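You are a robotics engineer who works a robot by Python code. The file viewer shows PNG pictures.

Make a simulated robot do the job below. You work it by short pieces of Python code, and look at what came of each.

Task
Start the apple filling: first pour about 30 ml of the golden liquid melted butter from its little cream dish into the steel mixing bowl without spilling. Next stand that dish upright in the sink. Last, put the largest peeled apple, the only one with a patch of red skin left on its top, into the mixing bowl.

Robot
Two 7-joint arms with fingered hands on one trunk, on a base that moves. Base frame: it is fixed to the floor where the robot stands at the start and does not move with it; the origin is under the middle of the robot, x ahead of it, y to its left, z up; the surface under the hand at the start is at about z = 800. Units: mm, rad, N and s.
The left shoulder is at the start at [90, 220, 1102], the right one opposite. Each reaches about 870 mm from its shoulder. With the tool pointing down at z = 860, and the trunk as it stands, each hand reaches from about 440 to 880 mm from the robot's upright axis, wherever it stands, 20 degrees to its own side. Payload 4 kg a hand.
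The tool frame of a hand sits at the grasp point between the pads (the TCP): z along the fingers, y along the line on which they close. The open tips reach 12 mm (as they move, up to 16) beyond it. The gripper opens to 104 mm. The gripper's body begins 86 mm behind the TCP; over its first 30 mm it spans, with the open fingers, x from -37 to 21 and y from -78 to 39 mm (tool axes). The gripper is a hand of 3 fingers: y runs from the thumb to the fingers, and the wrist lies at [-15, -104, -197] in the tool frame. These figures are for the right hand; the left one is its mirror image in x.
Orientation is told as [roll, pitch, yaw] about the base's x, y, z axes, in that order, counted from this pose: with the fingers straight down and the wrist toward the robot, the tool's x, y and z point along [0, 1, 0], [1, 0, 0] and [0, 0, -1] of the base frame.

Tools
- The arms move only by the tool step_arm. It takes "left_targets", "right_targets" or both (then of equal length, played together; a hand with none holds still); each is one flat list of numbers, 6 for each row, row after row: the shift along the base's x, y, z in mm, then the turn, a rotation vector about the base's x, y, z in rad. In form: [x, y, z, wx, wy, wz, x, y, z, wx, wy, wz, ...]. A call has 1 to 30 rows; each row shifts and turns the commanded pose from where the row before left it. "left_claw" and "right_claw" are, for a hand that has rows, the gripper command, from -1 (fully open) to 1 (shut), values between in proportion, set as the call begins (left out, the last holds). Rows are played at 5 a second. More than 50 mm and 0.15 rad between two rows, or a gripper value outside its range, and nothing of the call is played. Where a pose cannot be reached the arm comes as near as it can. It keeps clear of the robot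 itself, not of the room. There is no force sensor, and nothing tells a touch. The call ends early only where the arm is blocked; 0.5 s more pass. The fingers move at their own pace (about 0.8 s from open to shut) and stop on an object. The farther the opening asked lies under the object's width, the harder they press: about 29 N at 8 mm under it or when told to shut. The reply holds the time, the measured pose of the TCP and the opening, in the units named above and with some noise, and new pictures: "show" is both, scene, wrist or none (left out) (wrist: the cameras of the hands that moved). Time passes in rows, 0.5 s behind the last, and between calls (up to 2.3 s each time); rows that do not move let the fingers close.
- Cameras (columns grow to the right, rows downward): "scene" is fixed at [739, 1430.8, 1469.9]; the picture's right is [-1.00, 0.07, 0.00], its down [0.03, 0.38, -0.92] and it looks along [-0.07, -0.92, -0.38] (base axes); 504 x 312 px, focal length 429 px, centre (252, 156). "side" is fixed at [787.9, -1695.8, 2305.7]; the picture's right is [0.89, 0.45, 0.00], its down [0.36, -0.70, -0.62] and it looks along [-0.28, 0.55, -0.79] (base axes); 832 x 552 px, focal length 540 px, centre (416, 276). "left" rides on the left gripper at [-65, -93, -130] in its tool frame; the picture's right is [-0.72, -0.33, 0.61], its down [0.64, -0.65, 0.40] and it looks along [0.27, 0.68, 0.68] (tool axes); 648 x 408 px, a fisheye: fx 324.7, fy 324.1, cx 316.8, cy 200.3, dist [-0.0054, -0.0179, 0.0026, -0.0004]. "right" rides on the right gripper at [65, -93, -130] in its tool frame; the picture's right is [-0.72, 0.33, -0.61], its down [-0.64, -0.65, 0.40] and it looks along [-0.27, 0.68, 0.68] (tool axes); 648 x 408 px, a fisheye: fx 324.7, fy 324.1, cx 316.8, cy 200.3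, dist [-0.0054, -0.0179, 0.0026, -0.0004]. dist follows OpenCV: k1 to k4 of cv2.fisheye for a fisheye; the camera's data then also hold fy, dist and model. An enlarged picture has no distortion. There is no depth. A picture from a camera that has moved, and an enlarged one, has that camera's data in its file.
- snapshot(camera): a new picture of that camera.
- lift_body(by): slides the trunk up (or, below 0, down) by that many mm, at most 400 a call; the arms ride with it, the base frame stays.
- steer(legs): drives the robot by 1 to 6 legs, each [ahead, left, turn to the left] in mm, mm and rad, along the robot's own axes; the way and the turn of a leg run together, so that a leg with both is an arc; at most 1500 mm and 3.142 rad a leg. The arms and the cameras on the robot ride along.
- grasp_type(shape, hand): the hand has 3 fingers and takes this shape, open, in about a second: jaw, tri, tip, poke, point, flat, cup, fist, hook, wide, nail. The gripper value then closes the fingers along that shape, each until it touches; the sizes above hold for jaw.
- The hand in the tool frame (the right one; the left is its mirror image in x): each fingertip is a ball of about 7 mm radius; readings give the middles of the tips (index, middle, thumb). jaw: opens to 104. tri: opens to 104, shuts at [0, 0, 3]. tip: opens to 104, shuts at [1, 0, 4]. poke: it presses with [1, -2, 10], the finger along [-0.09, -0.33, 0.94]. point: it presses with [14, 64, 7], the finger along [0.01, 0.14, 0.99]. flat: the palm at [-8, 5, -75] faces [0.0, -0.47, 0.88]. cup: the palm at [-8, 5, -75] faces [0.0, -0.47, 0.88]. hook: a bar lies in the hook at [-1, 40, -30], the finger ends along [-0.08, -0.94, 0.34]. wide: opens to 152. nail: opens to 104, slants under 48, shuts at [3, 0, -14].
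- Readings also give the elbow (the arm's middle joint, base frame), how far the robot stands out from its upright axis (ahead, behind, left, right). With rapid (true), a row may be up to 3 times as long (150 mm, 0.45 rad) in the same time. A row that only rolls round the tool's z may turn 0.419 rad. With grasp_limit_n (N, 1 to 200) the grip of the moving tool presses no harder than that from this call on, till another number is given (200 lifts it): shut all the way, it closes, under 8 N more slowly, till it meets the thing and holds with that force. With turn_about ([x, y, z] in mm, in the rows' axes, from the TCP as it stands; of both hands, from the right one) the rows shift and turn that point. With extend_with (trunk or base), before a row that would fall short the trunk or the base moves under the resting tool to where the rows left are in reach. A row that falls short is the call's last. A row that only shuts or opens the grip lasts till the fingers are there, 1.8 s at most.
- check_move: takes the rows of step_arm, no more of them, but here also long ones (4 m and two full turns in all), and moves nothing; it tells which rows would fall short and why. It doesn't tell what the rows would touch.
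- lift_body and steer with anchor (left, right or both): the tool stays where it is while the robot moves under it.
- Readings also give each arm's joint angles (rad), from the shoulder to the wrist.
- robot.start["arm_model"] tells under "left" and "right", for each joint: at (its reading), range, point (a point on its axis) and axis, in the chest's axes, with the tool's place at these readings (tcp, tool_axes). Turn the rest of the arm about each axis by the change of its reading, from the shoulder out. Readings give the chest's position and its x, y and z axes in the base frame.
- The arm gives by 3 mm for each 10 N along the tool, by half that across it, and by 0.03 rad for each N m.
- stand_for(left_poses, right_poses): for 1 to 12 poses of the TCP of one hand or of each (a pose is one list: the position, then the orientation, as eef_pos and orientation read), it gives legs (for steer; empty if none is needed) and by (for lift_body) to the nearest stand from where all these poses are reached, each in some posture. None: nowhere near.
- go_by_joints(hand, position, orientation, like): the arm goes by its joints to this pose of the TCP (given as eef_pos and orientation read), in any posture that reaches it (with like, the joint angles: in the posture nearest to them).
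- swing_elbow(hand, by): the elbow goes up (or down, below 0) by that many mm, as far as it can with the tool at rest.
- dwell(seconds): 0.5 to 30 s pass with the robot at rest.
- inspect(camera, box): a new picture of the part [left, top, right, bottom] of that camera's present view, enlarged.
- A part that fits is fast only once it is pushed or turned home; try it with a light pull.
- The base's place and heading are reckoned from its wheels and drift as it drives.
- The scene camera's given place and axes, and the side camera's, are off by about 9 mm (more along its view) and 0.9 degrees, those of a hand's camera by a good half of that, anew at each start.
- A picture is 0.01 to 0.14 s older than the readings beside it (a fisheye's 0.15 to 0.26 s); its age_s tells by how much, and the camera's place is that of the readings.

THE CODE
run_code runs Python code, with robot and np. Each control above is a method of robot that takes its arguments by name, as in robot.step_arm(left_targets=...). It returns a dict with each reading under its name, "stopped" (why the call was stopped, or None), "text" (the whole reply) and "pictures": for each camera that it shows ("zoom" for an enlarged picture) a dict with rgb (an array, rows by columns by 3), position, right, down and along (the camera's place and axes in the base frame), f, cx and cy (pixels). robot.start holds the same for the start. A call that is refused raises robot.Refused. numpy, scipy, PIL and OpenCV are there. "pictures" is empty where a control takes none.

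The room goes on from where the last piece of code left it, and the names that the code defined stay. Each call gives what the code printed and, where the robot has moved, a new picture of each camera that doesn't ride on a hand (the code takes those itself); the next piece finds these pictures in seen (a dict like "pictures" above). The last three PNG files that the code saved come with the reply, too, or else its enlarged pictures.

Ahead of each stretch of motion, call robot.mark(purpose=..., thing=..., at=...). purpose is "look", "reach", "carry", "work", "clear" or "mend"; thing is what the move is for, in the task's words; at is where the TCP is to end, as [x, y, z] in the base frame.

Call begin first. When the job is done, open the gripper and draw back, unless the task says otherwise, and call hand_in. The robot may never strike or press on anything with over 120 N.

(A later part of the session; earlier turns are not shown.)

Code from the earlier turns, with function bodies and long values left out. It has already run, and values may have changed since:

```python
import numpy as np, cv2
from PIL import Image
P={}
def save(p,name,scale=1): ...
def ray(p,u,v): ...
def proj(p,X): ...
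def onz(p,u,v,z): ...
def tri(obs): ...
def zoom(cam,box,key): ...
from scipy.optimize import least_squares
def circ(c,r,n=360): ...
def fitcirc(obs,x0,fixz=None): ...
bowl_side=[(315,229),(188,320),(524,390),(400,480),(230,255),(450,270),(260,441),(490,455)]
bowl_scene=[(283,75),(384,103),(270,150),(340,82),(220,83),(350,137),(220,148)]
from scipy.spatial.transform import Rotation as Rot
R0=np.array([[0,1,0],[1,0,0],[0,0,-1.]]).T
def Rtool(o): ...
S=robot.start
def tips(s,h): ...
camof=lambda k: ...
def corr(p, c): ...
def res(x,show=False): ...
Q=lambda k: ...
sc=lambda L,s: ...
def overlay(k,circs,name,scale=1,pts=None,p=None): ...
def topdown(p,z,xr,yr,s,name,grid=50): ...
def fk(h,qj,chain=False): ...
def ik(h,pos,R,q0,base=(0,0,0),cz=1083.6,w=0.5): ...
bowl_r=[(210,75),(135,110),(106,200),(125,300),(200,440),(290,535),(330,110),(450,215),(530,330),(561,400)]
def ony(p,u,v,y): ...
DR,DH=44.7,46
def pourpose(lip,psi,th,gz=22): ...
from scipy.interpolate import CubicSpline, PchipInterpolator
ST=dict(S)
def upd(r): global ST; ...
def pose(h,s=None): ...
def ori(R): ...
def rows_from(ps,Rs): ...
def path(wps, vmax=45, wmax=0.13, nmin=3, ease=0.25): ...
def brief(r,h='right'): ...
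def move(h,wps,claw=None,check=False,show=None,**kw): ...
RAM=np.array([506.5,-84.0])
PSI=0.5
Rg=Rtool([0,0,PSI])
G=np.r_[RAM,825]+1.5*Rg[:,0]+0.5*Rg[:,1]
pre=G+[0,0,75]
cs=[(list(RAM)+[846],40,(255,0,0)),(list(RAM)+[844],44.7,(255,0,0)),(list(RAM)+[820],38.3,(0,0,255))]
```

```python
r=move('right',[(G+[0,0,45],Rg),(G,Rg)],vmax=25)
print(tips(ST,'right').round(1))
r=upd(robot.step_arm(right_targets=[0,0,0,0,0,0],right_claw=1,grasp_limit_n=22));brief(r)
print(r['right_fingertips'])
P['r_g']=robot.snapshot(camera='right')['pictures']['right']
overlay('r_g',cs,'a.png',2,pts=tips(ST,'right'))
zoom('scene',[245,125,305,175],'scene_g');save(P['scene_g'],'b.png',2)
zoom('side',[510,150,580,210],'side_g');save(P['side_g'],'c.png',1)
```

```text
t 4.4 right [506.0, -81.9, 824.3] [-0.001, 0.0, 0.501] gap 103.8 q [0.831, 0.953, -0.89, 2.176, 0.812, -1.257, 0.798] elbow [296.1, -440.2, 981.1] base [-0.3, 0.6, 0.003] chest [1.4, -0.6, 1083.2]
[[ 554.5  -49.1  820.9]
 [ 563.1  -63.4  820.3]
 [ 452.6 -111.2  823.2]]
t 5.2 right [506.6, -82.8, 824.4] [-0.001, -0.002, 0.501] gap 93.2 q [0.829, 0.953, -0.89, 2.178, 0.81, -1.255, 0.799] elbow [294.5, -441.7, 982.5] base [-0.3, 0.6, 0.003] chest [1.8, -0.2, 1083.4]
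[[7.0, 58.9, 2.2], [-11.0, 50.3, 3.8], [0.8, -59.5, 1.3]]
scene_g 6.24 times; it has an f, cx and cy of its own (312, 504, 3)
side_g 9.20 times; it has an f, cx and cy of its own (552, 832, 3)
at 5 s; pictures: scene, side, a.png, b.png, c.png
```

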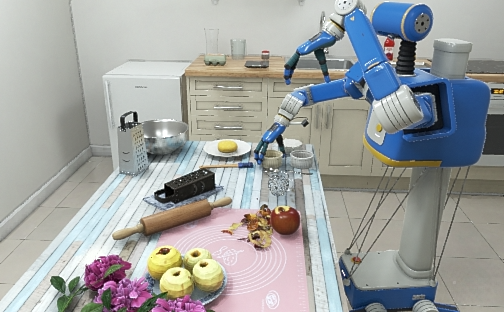

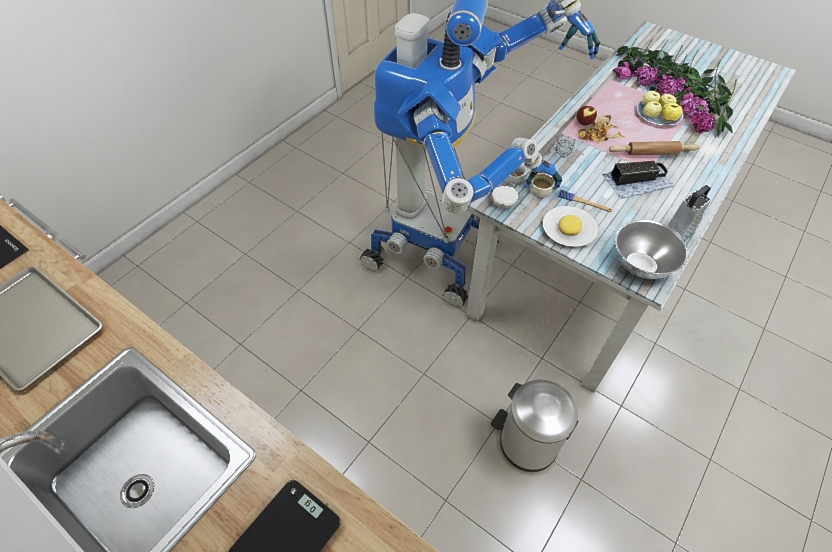

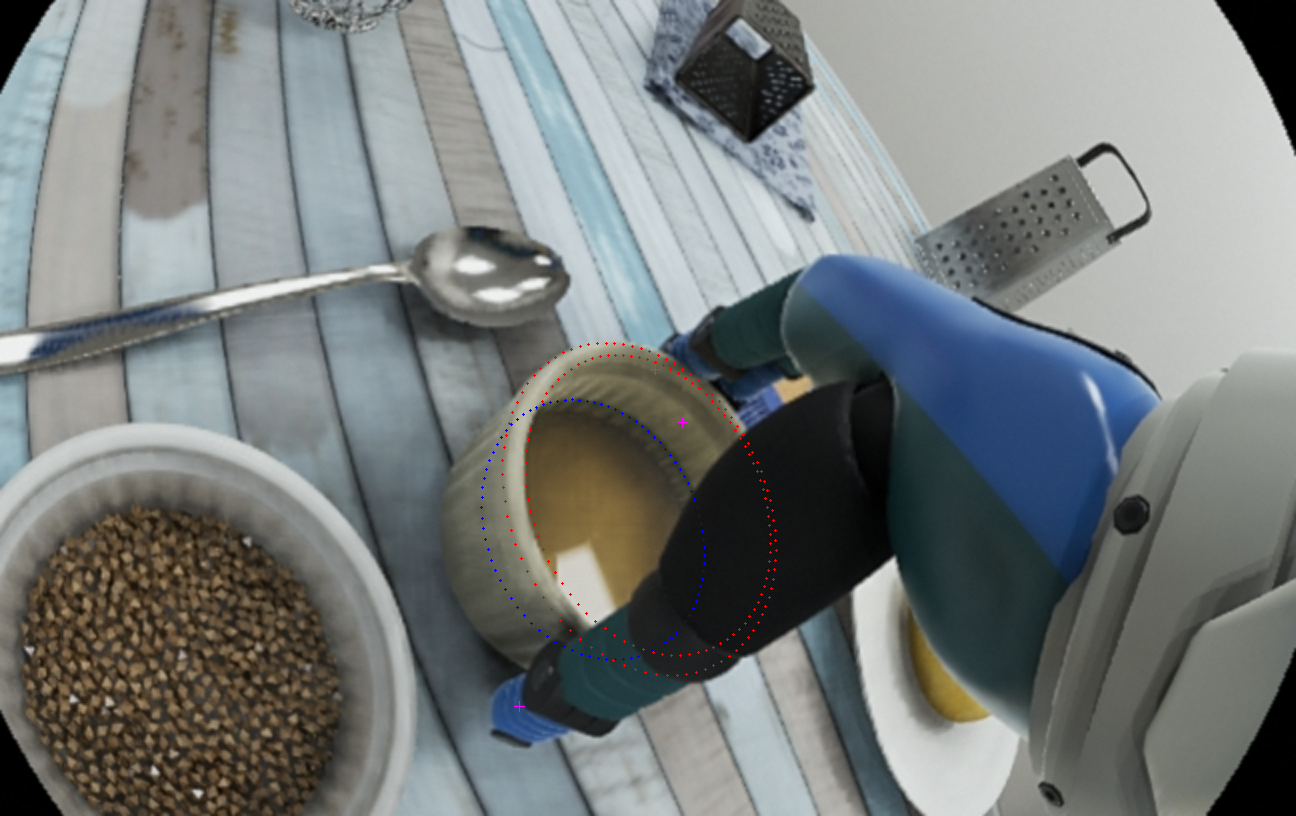

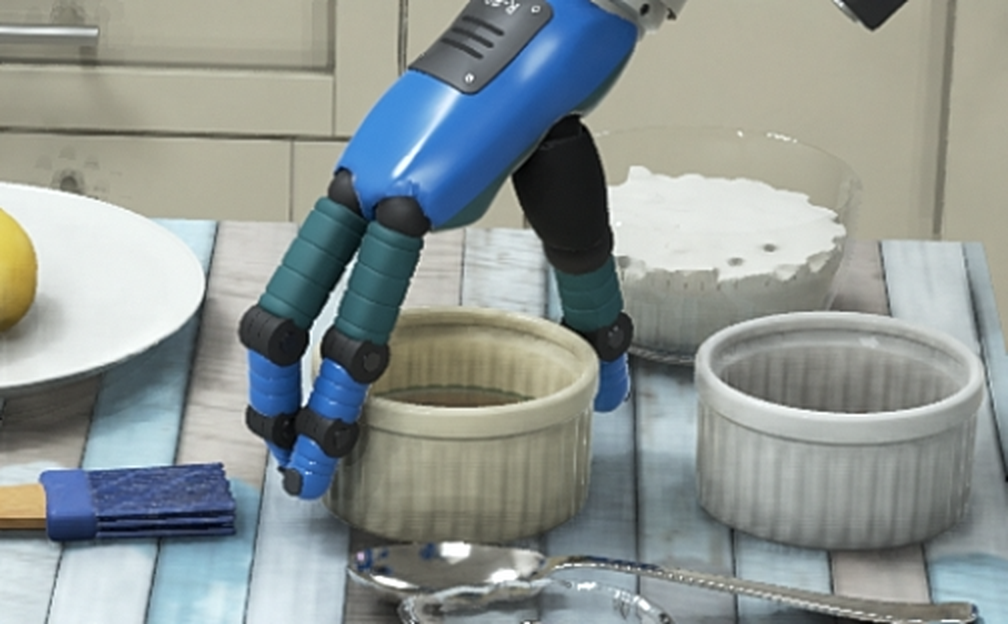

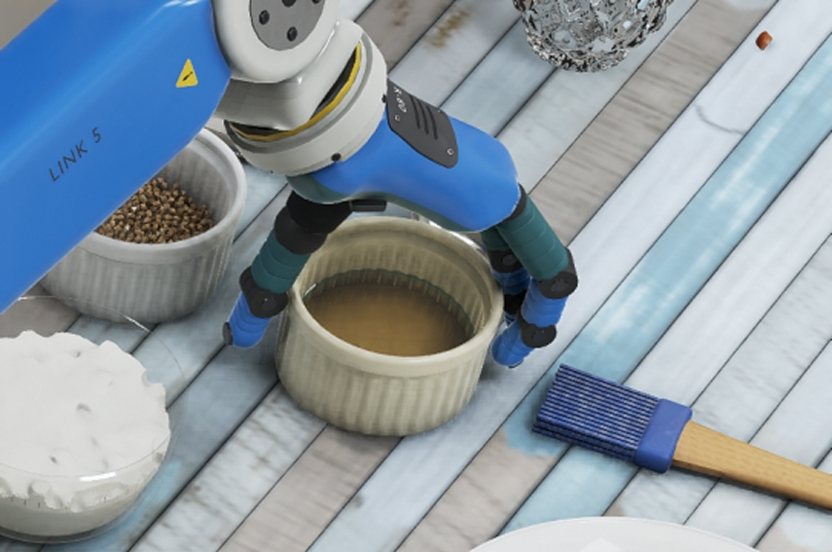

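```python
zoom('right',[215,150,400,385],'r_g2');overlay('r_g2',cs,'a.png',1.5,pts=tips(ST,'right'))
zoom('left',[555,115,640,215],'l_g2');overlay('l_g2',cs,'b.png',1.5,pts=tips(ST,'right'))
zoom('side',[522,165,570,200],'side_g2');overlay('side_g2',cs,'c.png',1.3,pts=tips(ST,'right'))
```

```text
r_g2 2.39 times; it has an f, cx and cy of its own (648, 648, 3)
l_g2 2.50 times; it has an f, cx and cy of its own (648, 648, 3)
side_g2 15.77 times; it has an f, cx and cy of its own (552, 832, 3)
at 5 s; pictures: a.png, b.png, c.png
```

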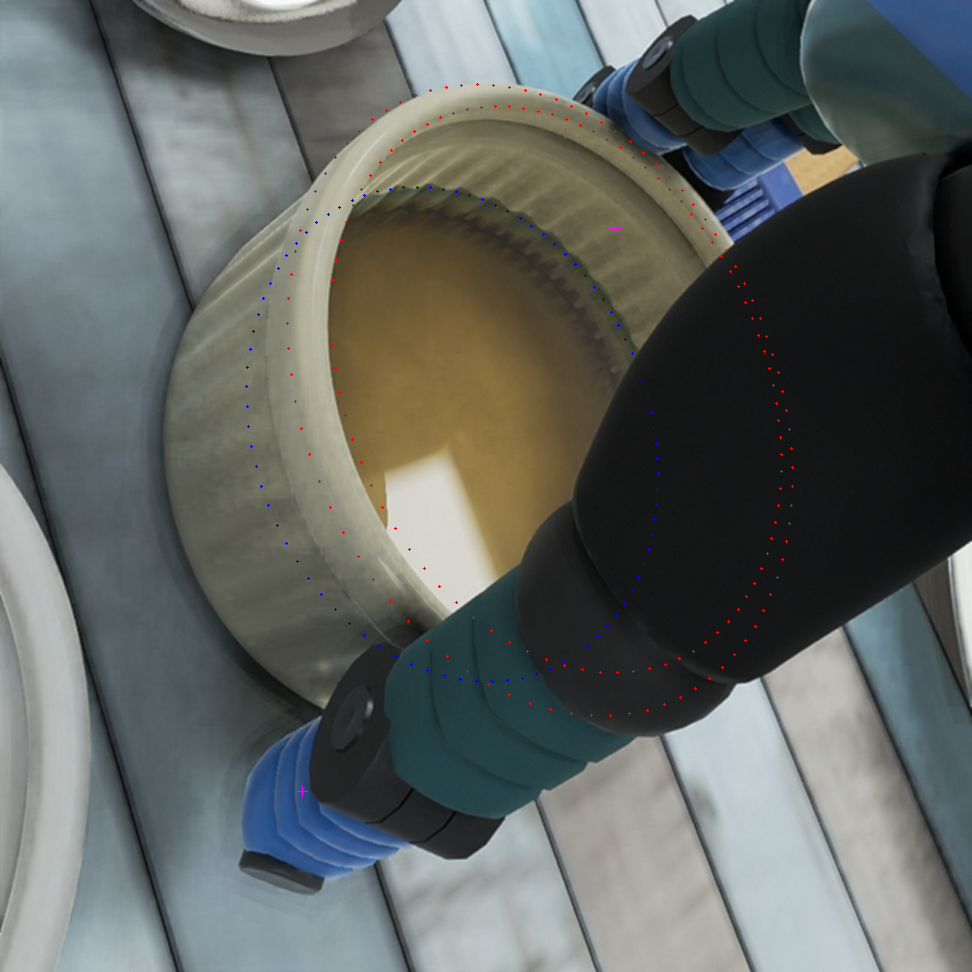

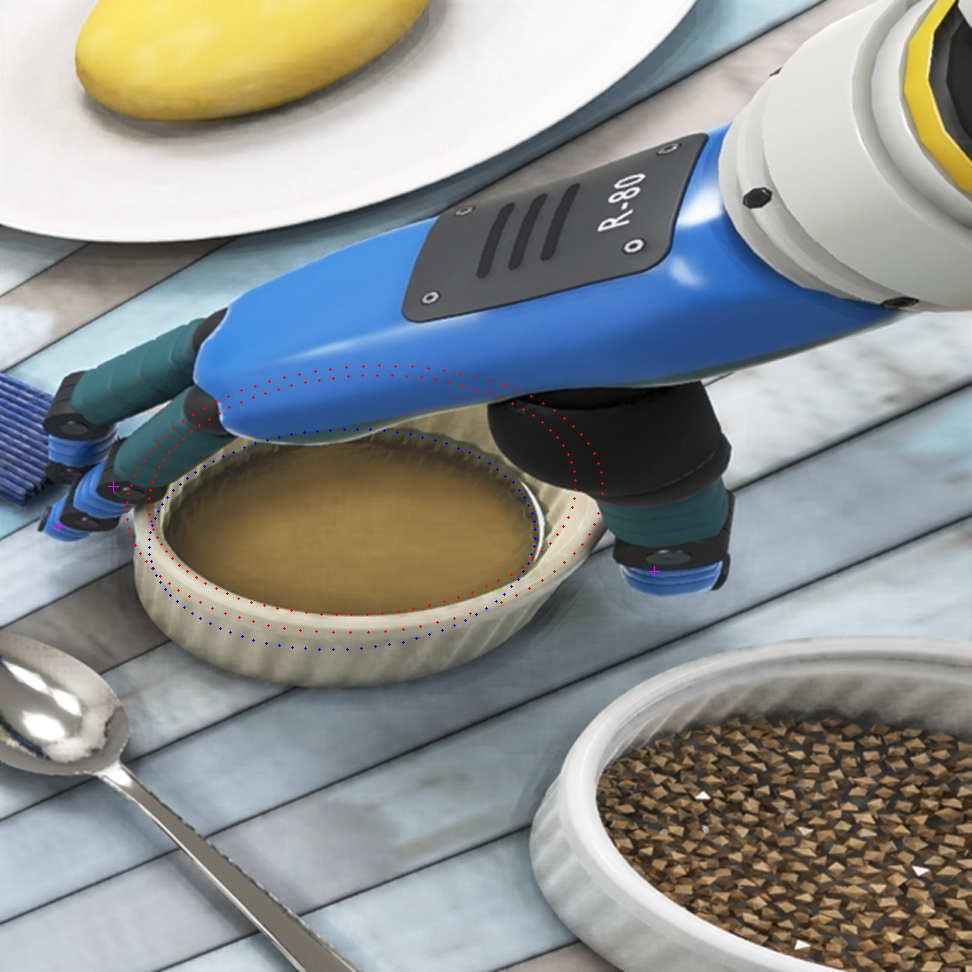

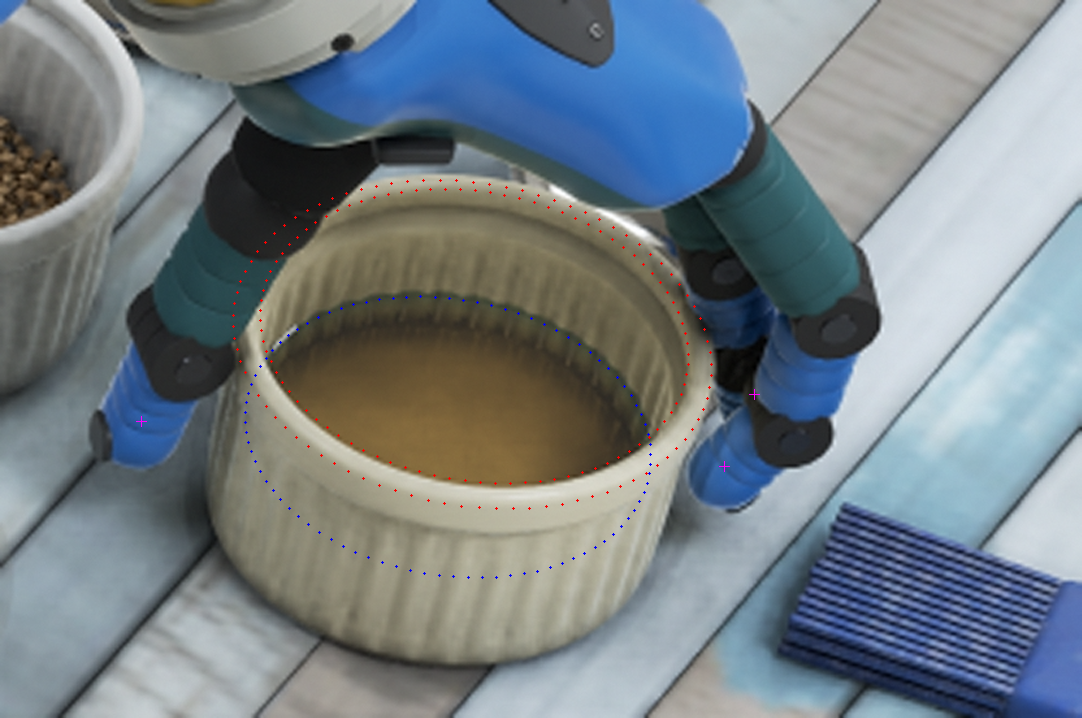

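```python
pg,Rg_=pose('right')
def tool_of(X,s=None,h='right'):
    p,R=pose(h,s);return (np.array(X)-p)@R
robot.mark(purpose='carry',thing='little cream dish of melted butter to the steel mixing bowl',at=[930,-240,930])
r=move('right',[(pg+[0,0,20],Rg)],vmax=8)
print(r['right_fingertips'])
zoom('right',[215,150,400,385],'r_g3')
a=np.concatenate([P['r_g2']['rgb'],P['r_g3']['rgb']],1);Image.fromarray(a.astype(np.uint8)).save('a.png')
zoom('scene',[245,120,305,170],'scene_g');save(P['scene_g'],'b.png',2)
```

```text
t 6.4 right [506.4, -82.2, 844.0] [-0.001, 0.0, 0.501] gap 86.1 q [0.86, 0.963, -0.864, 2.192, 0.857, -1.288, 0.799] elbow [299.8, -442.3, 990.6] base [-0.3, 0.6, 0.003] chest [2.0, -0.6, 1083.4]
[[7.5, 49.5, 4.9], [-11.2, 46.1, 4.2], [0.9, -50.1, 2.0]]
r_g3 2.39 times; it has an f, cx and cy of its own (648, 648, 3)
scene_g 6.24 times; it has an f, cx and cy of its own (312, 504, 3)
at 7 s; pictures: scene, side, a.png, b.png
```

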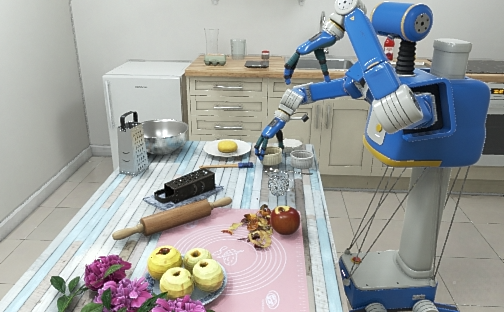

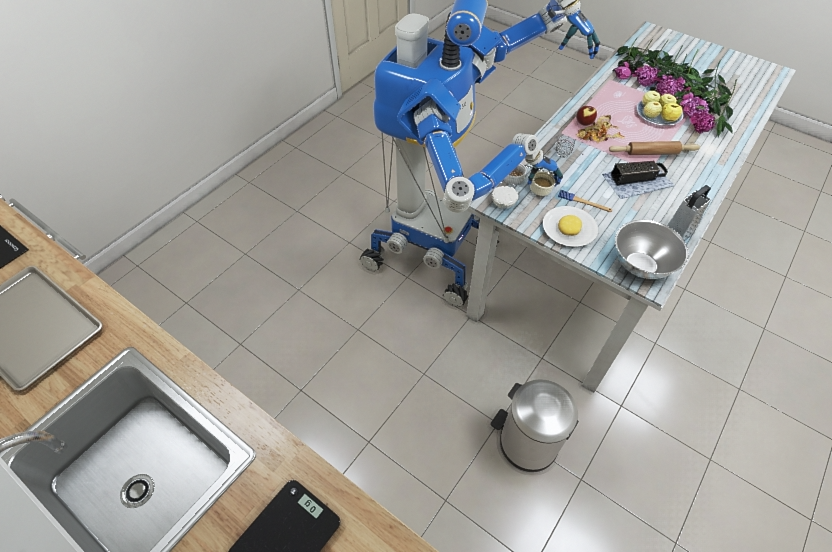

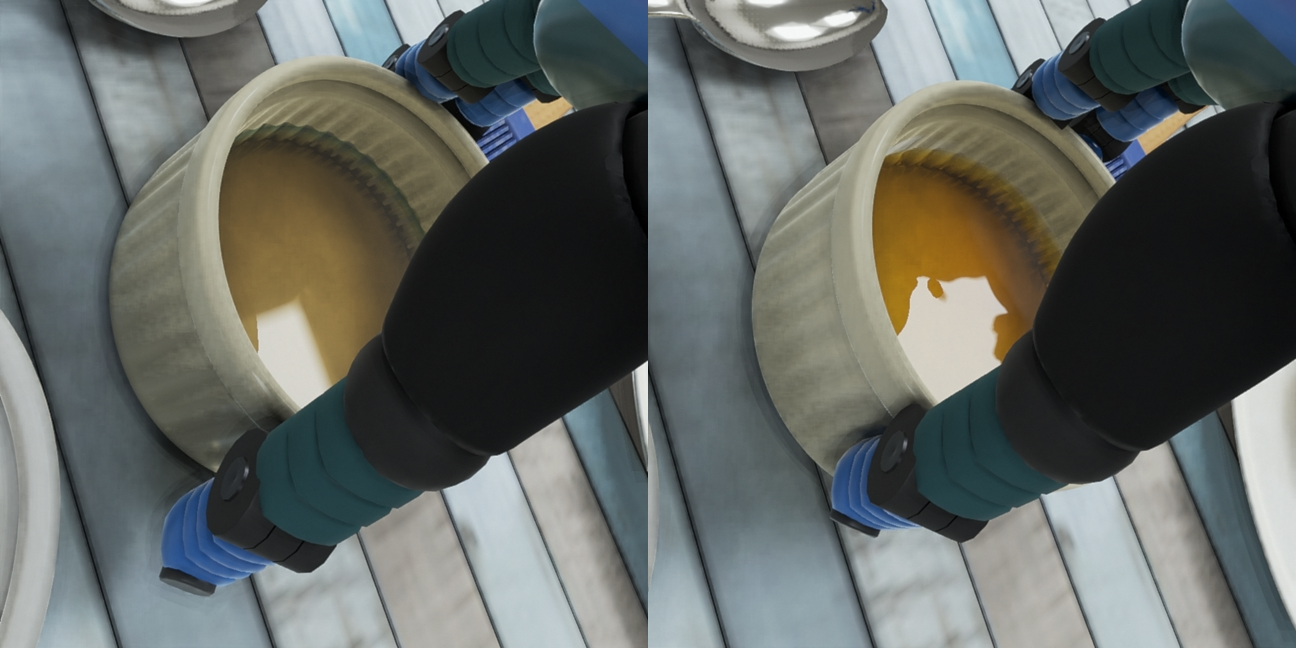

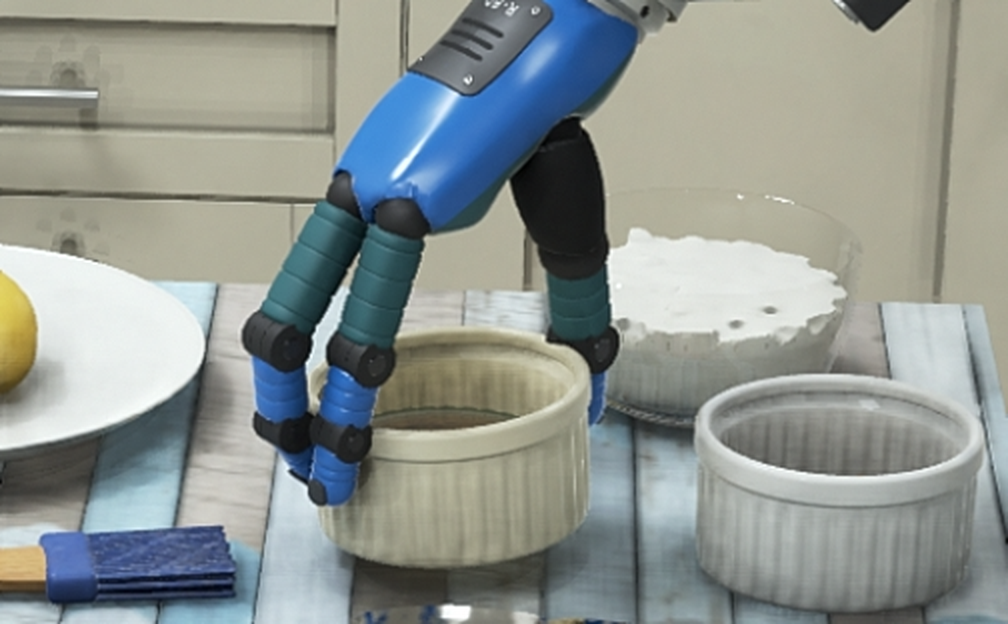

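```python
zoom('side',[522,160,570,197],'side_g3')
zoom('scene',[254,138,292,174],'scene_g3')
cs2=[(list(RAM)+[856],40,(255,0,0)),(list(RAM)+[854],44.7,(255,0,0)),(list(RAM)+[830],38.3,(0,0,255)),(list(RAM)+[812],42.5,(0,160,0))]
overlay('r_g3',cs2,'a.png',1.5,pts=tips(ST,'right'));overlay('side_g3',cs2,'b.png',1.3,pts=tips(ST,'right'));overlay('scene_g3',cs2,'c.png',2.2,pts=tips(ST,'right'))
```

```text
side_g3 14.92 times; it has an f, cx and cy of its own (552, 832, 3)
scene_g3 8.67 times; it has an f, cx and cy of its own (312, 504, 3)
at 7 s; pictures: a.png, b.png, c.png
```

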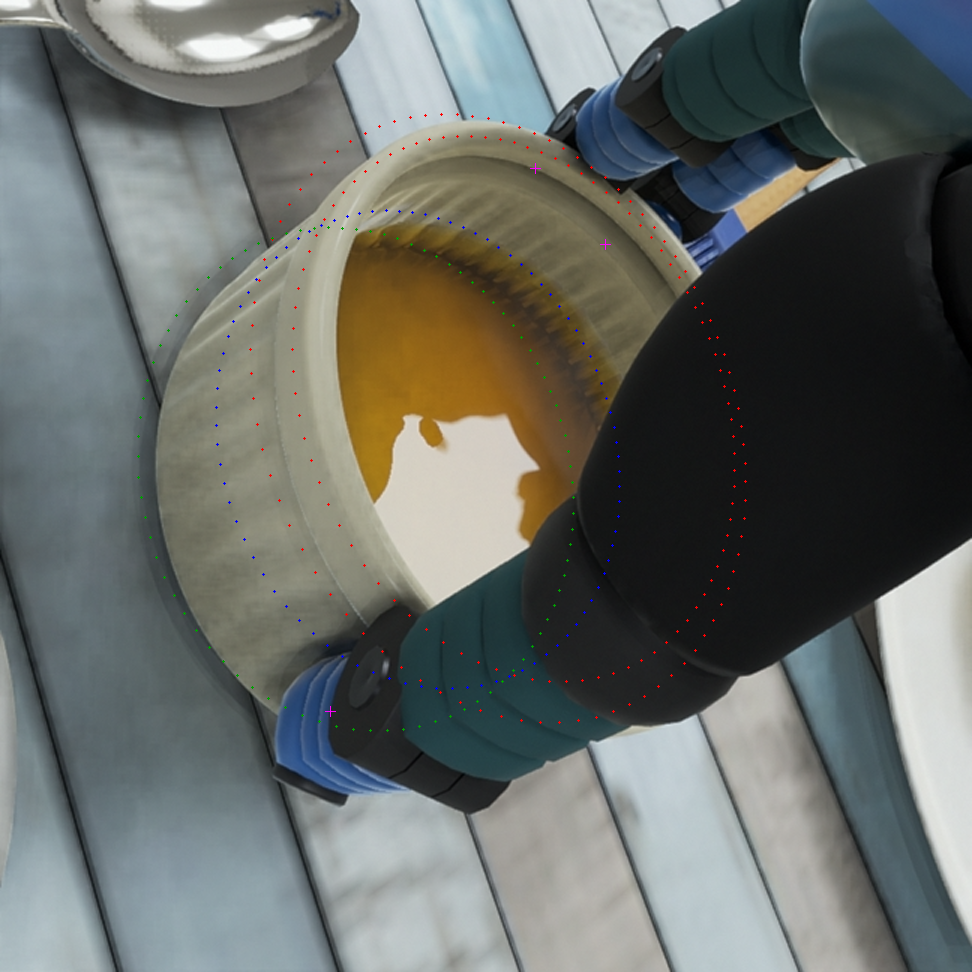

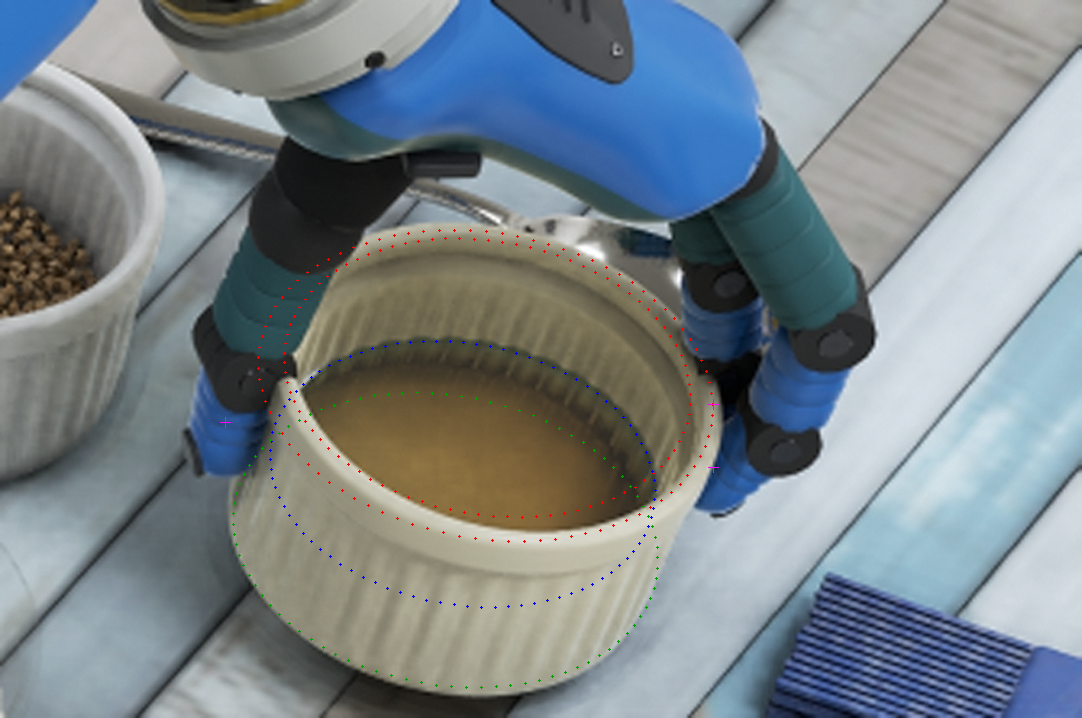

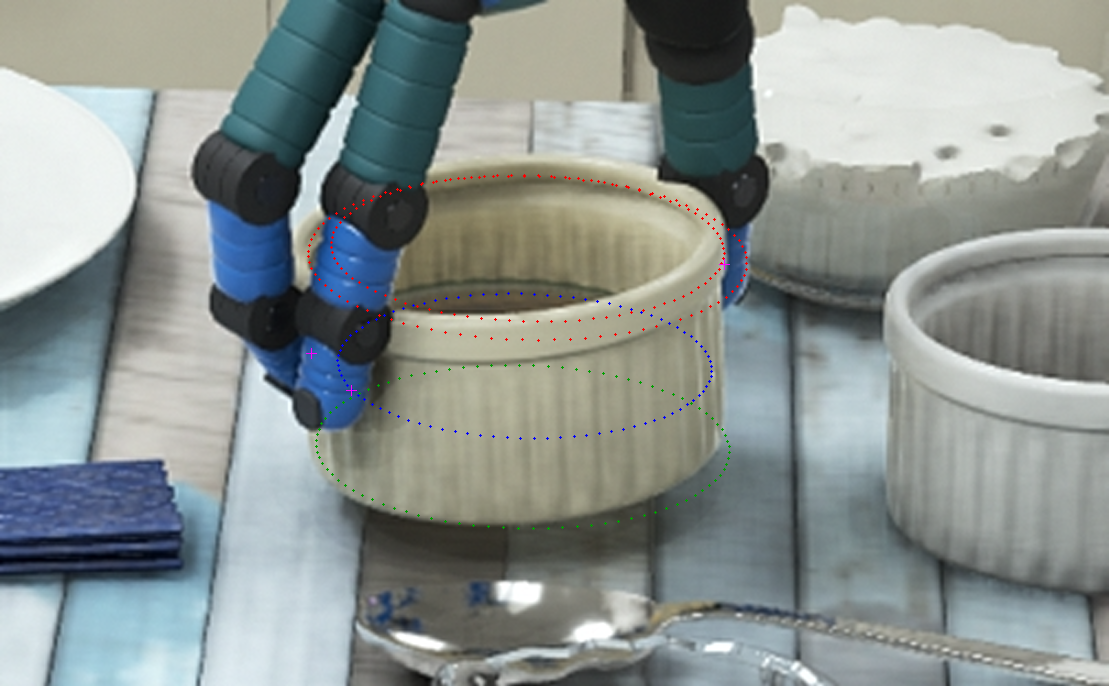

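```python
tt_=np.linspace(0,2*np.pi,1440,endpoint=False)
def dpose(x): return np.array(x[:3]),Rot.from_rotvec([x[3],x[4],0]).as_matrix()
def ring(o,R,r,h,t=tt_): return o+np.stack([r*np.cos(t),r*np.sin(t),np.full(len(t),h)],1)@R.T
def raydist(p,u,v,pts):
    d=ray(p,u,v);w=pts-p['position'];return np.linalg.norm(w-np.outer(w@d,d),axis=1).min()
def sres(o,R,sh,obs):
    out=[]
    rings={'top':(ring(o,R,sh[0],sh[1]),sh[2]),'bot':(ring(o,R,sh[3],3.0),3.0)}
    for p,kind,pts in obs:
        for u,v in pts:
            if kind=='band':
                d=ray(p,u,v);oo=(p['position']-o)@R;dd=d@R;X=oo+dd*(sh[5]-oo[2])/dd[2];out.append((np.hypot(X[0],X[1])-sh[4])*abs(dd[2]))
            else: out.append(raydist(p,u,v,rings[kind][0])-rings[kind][1])
    return np.array(out)
obs0=[(Q('r_pre2'),'top',sc([(545,54),(420,75),(330,135),(680,82),(790,165),(870,275),(912,430),(253,420),(262,325),(300,245),(275,560),(325,665),(410,748),(500,792)],1.5)),
(Q('r_pre2'),'bot',sc([(99,510),(115,400),(145,335),(120,640),(190,755),(300,835)],1.5)),
(Q('r_pre2'),'band',sc([(187,440),(200,570),(260,710),(340,795)],1.5)),
(Q('r_ram2'),'top',sc([(540,124),(410,140),(215,248),(720,162),(890,330),(909,420),(500,724),(300,668),(720,660)],1.5)),
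(Q('r_ram2'),'bot',sc([(480,809),(300,775),(620,778),(180,690)],1.5)),
(Q('side_ram2'),'top',[(390,92),(300,108),(500,117),(430,337),(300,300),(540,305)]),
(Q('side_ram2'),'bot',[(400,476),(292,453),(500,453)]),
(Q('scene_ram2'),'top',sc([(465,94),(330,112),(600,116),(465,263),(340,246),(590,250)],2)),
(Q('scene_ram2'),'band',sc([(465,315),(330,299),(600,301)],2)),
(Q('scene_ram2'),'bot',sc([(290,460),(610,478)],2))]
s0=least_squares(lambda x:sres(np.r_[x[:2],800],np.eye(3),x[2:],obs0),[506.5,-84,42.3,43.7,2.4,39.5,44.5,37],loss='soft_l1',f_scale=.4)
print(s0.x.round(2),s0.fun.round(1));SH=s0.x[2:]
obs1=[(Q('r_g3'),'top',sc([(465,119),(400,138),(360,170),(550,137),(650,210),(695,275),(337,335),(352,240),(345,410),(373,500),(425,595)],1.5)),
(Q('r_g3'),'bot',sc([(156,460),(163,395),(190,328),(175,570),(215,650),(270,707)],1.5)),
(Q('r_g3'),'band',sc([(276,380),(290,480),(320,555),(360,615)],1.5)),
(Q('side_g3'),'top',sc([(460,222),(380,232),(600,262),(530,532),(400,500),(330,437),(620,519)],1.3)),
(Q('side_g3'),'bot',sc([(485,696),(355,671),(580,677),(265,600)],1.3)),
(Q('scene_g3'),'top',sc([(520,154),(440,163),(650,173),(470,313),(400,312),(600,302),(670,275)],2.2)),
(Q('scene_g3'),'band',sc([(470,360),(400,356),(600,348),(680,317)],2.2)),
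(Q('scene_g3'),'bot',sc([(500,525),(400,517),(620,508),(700,465)],2.2))]
def fitdish(obs,x0):
    s=least_squares(lambda x:sres(*dpose(x),SH,obs),x0,loss='soft_l1',f_scale=.4,x_scale=[1,1,1,.02,.02]);print(s.x.round(3),s.fun.round(1));return dpose(s.x)
o,R=fitdish(obs1,[507,-84,812,0.01,0.05])
p,Rt=pose('right');print('dish base in tool',((o-p)@Rt).round(1),'axis in tool',(R[:,2]@Rt).round(3),'rim centre',((o+46*R[:,2]-p)@Rt).round(1))
DO,DA=(o-p)@Rt,R[:,2]@Rt
```

```text
[506.95 -84.    42.88  43.39   2.32  40.53  45.09  36.24] [ 0.5  0.6  0.1  1.2  0.8  1.1  0.8  0.3 -0.1  0.4  0.3 -0.1  0.   0.1
 -0.4 -0.1 -0.1 -0.4 -0.6 -0.4 -0.7 -0.3  0.3  0.6 -0.8 -0.9 -0.9 -0.6
 -0.5 -0.2 -1.2 -0.8 -0.1  0.8  0.1  0.7  0.1  0.4  0.4  0.3  0.6 -0.3
  1.5 -0.1  0.5 -0.2 -1.  -1.5 -1.8 -0.2 -0.5  0.3 -0.   0.6 -0.4  1.8
  1.6]
[ 5.05972e+02 -8.69380e+01  8.12466e+02  3.00000e-03  9.10000e-02] [ 0.  -0.4 -0.6  0.2  0.5 -0.2  0.2  0.1  0.2 -0.  -0.7 -0.1 -0.2 -0.6
  0.2  0.5  0.4 -0.6 -0.1 -0.  -0.2  0.5  0.4 -0.2  1.2  0.   0.7  1.3
 -0.4  0.5 -0.1  0.1 -0.2 -0.2 -1.7  0.2 -0.8 -0.6 -0.4 -0.6 -0.2 -0.2
 -0.5  1.   1.4  0.9 -0.4]
dish base in tool [-3.9 -2.7 31.5] axis in tool [-0.047  0.078 -0.996] rim centre [ -6.1   0.9 -14.3]
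at 7 s; pictures: none, as the robot has not moved
```

```python
r=upd(robot.dwell(seconds=1.5));brief(r);print(r['right_fingertips'])
zoom('right',[215,150,400,385],'r_g4')
a=np.concatenate([P['r_g3']['rgb'],P['r_g4']['rgb']],1);Image.fromarray(a.astype(np.uint8)).save('a.png')
def shift(k1,k2,box):
    g=lambda k:cv2.cvtColor(np.ascontiguousarray(P[k]['rgb']).astype(np.uint8),cv2.COLOR_RGB2GRAY).astype(np.float32)
    A=g(k1)[box[1]:box[3],box[0]:box[2]];B=g(k2);m=30
    B=B[box[1]-m:box[3]+m,box[0]-m:box[2]+m];c=cv2.matchTemplate(B,A,cv2.TM_CCOEFF_NORMED);_,mx,_,l=cv2.minMaxLoc(c);return l[0]-m,l[1]-m,round(mx,2)
print(shift('r_g3','r_g4',[200,70,380,160]),shift('r_g3','r_g4',[90,220,235,440]))
```

```text
t 8.9 right [506.6, -82.0, 843.8] [-0.001, 0.0, 0.501] gap 85.7 q [0.86, 0.963, -0.864, 2.19, 0.857, -1.288, 0.799] elbow [299.8, -442.3, 990.6] base [-0.3, 0.6, 0.003] chest [2.1, -0.6, 1083.4]
[[5.8, 50.5, 5.1], [-11.2, 46.1, 4.2], [0.9, -50.1, 2.0]]
r_g4 2.39 times; it has an f, cx and cy of its own (648, 648, 3)
(1, 0, 0.97) (0, -1, 0.99)
at 9 s; pictures: scene, side, a.png
```

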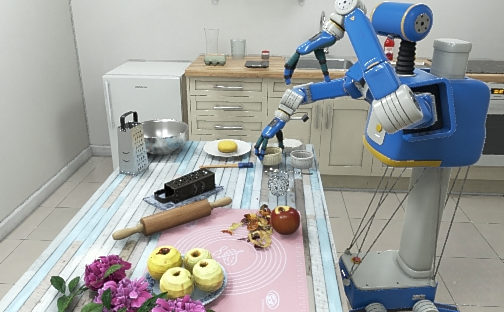

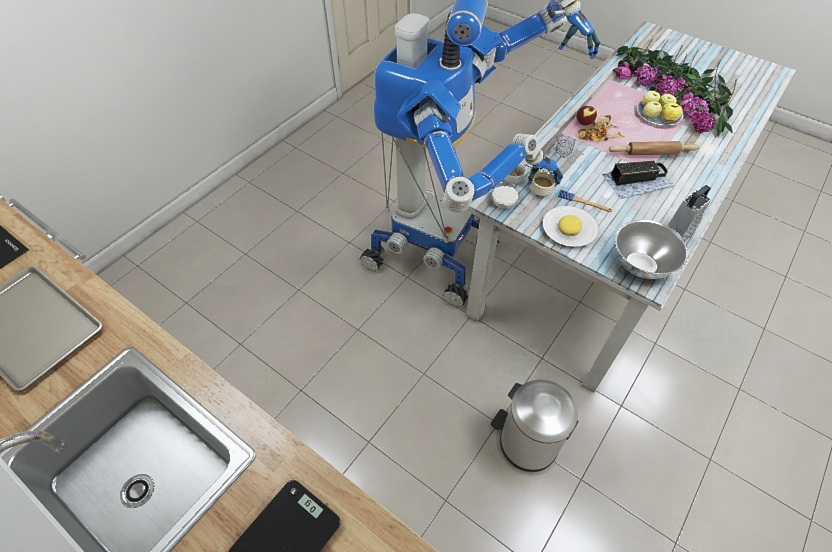

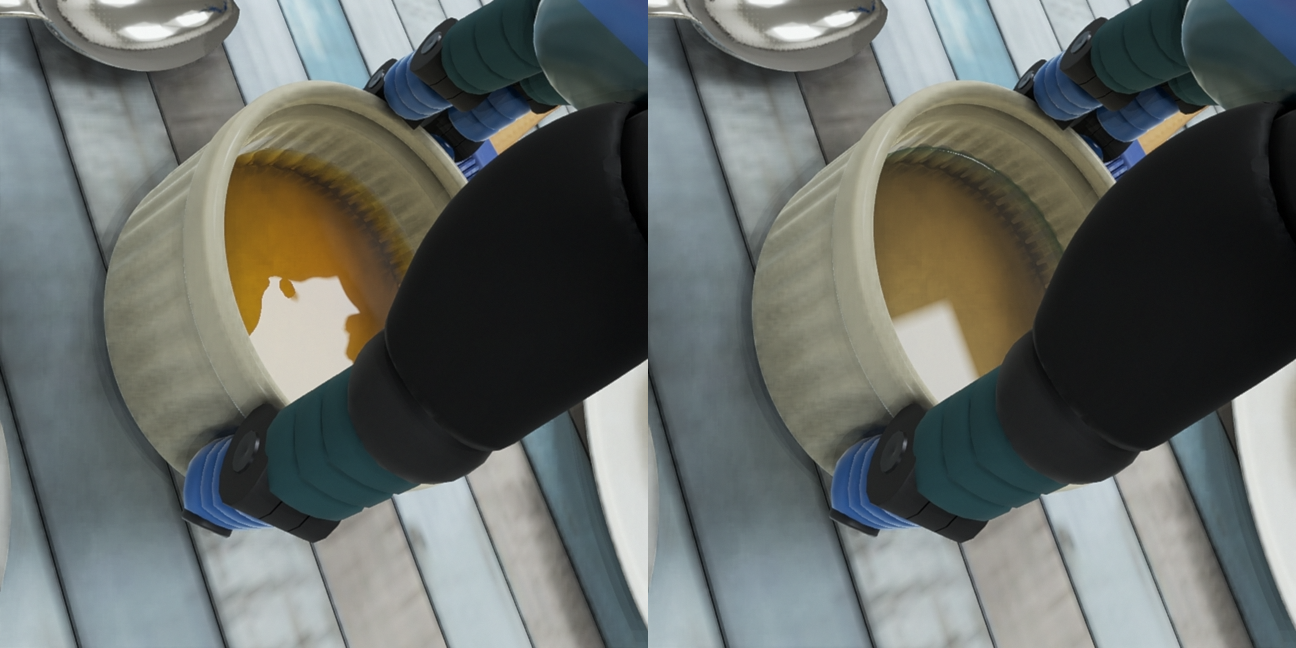

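```python
def setdish(DO_,DA_):
    global DO,DA,Rdt
    DO=np.array(DO_);DA=np.array(DA_)/np.linalg.norm(DA_)
    xd=np.array([0,1.,0]);xd=xd-DA*(xd@DA);xd/=np.linalg.norm(xd);Rdt=np.stack([xd,np.cross(DA,xd),DA],1)
setdish(DO,DA)
def toolfor(X,psi,th=0,pt=(0,0,0)):
    Rd=Rot.from_euler('z',psi).as_matrix()@Rot.from_euler('x',th).as_matrix();Rt=Rd@Rdt.T
    return np.array(X,float)-Rd@np.array(pt,float)-Rt@DO,Rt
def dishnow(s=None):
    p,Rt=pose('right',s);return p+Rt@DO,Rt@Rdt
w=[toolfor([515,-92,880],.42),toolfor([570,-200,925],.1),toolfor([640,-325,935],-.25)]
move('right',w,check=True,vmax=32,wmax=.1)
r=move('right',w,vmax=32,wmax=.1,ease=.3)
zoom('right',[215,150,400,385],'r_g5');print(shift('r_g4','r_g5',[200,70,380,160]),shift('r_g4','r_g5',[130,220,235,440]),r['right_fingertips'])
```

```text
15 every row is in reach
right fingertips at the last pose, as now bent (base frame): [[692.0, -327.0, 965.0], [684.0, -342.0, 966.0], [594.0, -308.0, 959.0]]
t 13.3 right [642.7, -321.3, 966.2] [-0.044, -0.074, -0.251] gap 85.2 q [0.963, 1.203, -0.637, 1.796, 0.909, -1.464, 0.922] elbow [276.3, -482.8, 1069.5] base [-0.3, 0.6, 0.003] chest [3.2, 0.6, 1084.8]
r_g5 2.39 times; it has an f, cx and cy of its own (648, 648, 3)
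(1, 1, 0.72) (3, -1, 0.81) [[6.8, 50.9, 4.6], [-11.4, 46.1, 4.6], [-0.3, -49.2, 3.3]]
at 13 s; pictures: scene, side, 054_zoom.png
```

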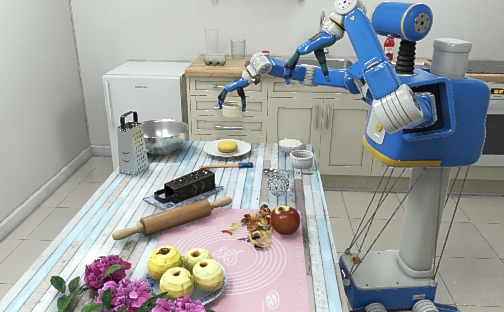

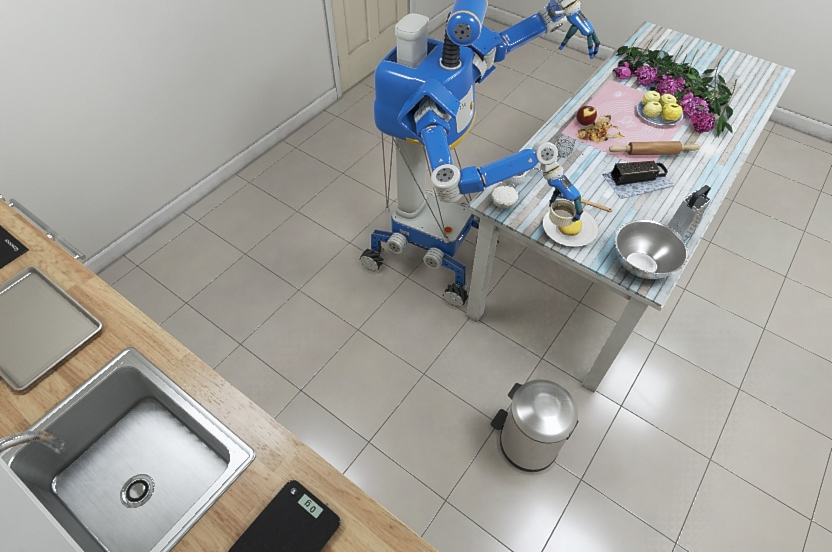

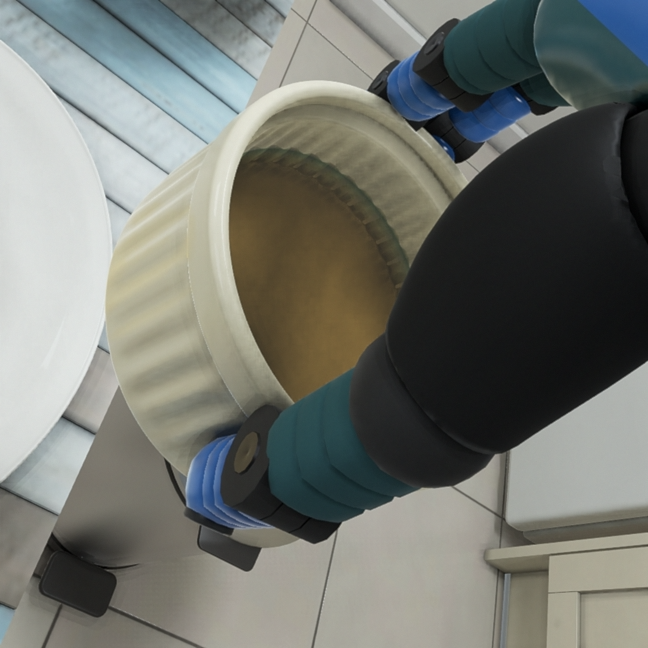

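```python
r=upd(robot.steer(legs=[[0,45,0.12],[115,0,0]]));brief(r);print(r['text'])
zoom('right',[215,150,400,385],'r_g6');print(shift('r_g5','r_g6',[200,70,380,160]),shift('r_g5','r_g6',[130,220,235,440]),r['right_fingertips'])
P['r_6']=robot.snapshot(camera='right')['pictures']['right']
BOWL=np.array([950.,-271,897])
overlay('r_6',[(BOWL,120.5,(255,0,0)),([950,-271,802],51,(255,0,0))],'a.png',2,pts=[[777.4,-69.8,807.6],[1017.7,-16.4,800.7],[982.8,-101.4,800.1]])
zoom('scene',[150,80,230,140],'scene_6');zoom('side',[590,120,660,185],'side_6')
o,R=dishnow()
def ovdish(k,o,R,name,scale,extra=None):
    p=Q(k);im=cv2.resize(np.ascontiguousarray(p['rgb']).astype(np.uint8),None,fx=scale,fy=scale,interpolation=cv2.INTER_CUBIC)
    t=np.linspace(0,2*np.pi,120)
    L=[(ring(o,R,45.1,43.4,t),(255,0,0)),(ring(o,R,41,45,t),(255,0,0)),(ring(o,R,43,2,t),(0,160,0))]+(extra or [])
    for pts,col in L:
        for a in proj(p,pts)*scale: cv2.circle(im,tuple(int(round(t)) for t in a),1,col,-1)
    Image.fromarray(im).save(name)
ovdish('scene_6',o,R,'b.png',2);ovdish('side_6',o,R,'c.png',1.3)
```

```text
t 15.5 right [787.3, -181.9, 965.5] [-0.044, -0.073, -0.133] gap 84.9 q [0.963, 1.203, -0.635, 1.798, 0.909, -1.466, 0.923] elbow [440.5, -387.1, 1070.3] base [110.6, 60.0, 0.121] chest [115.0, 59.5, 1084.2]
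time_s: 15.5
left_eef_pos: [534.1, 344.1, 1204.1]
left_orientation: [0.002, 0.005, 0.119]
left_finger_gap: 103.6
left_shape: jaw
left_fingertips: [[-5.6, 58.4, 3.0], [10.7, 58.7, 4.5], [-0.6, -58.1, 2.4]]
left_joint angles: [1.424, 1.293, -0.347, 2.002, 1.559, -2.011, 0.967]
left_elbow: [327.1, 555.3, 1179.9]
right_eef_pos: [787.3, -181.9, 965.5]
right_orientation: [-0.044, -0.073, -0.133]
right_finger_gap: 84.9
right_shape: jaw
right_fingertips: [[4.7, 51.7, 6.1], [-11.3, 46.6, 4.3], [-0.3, -49.2, 3.3]]
right_joint angles: [0.963, 1.203, -0.635, 1.798, 0.909, -1.466, 0.923]
right_elbow: [440.5, -387.1, 1070.3]
trunk travel left (down, up): [-500.0, 440.0]
robot x, y, heading: [110.6, 60.0, 0.121]
stands out: [710.0, 342.0, 549.0, 558.0]
chest position: [115.0, 59.5, 1084.2]
chest axes: [[0.9928, 0.1196, -0.0043], [-0.1196, 0.9928, 0.0003], [0.0043, 0.0002, 1.0]]
r_g6 2.39 times; it has an f, cx and cy of its own (648, 648, 3)
(2, 1, 0.79) (2, 1, 0.93) [[4.7, 51.7, 6.1], [-11.3, 46.6, 4.3], [-0.3, -49.2, 3.3]]
scene_6 5.20 times; it has an f, cx and cy of its own (312, 504, 3)
side_6 8.49 times; it has an f, cx and cy of its own (552, 832, 3)
at 16 s; pictures: scene, side, a.png, b.png, c.png
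```

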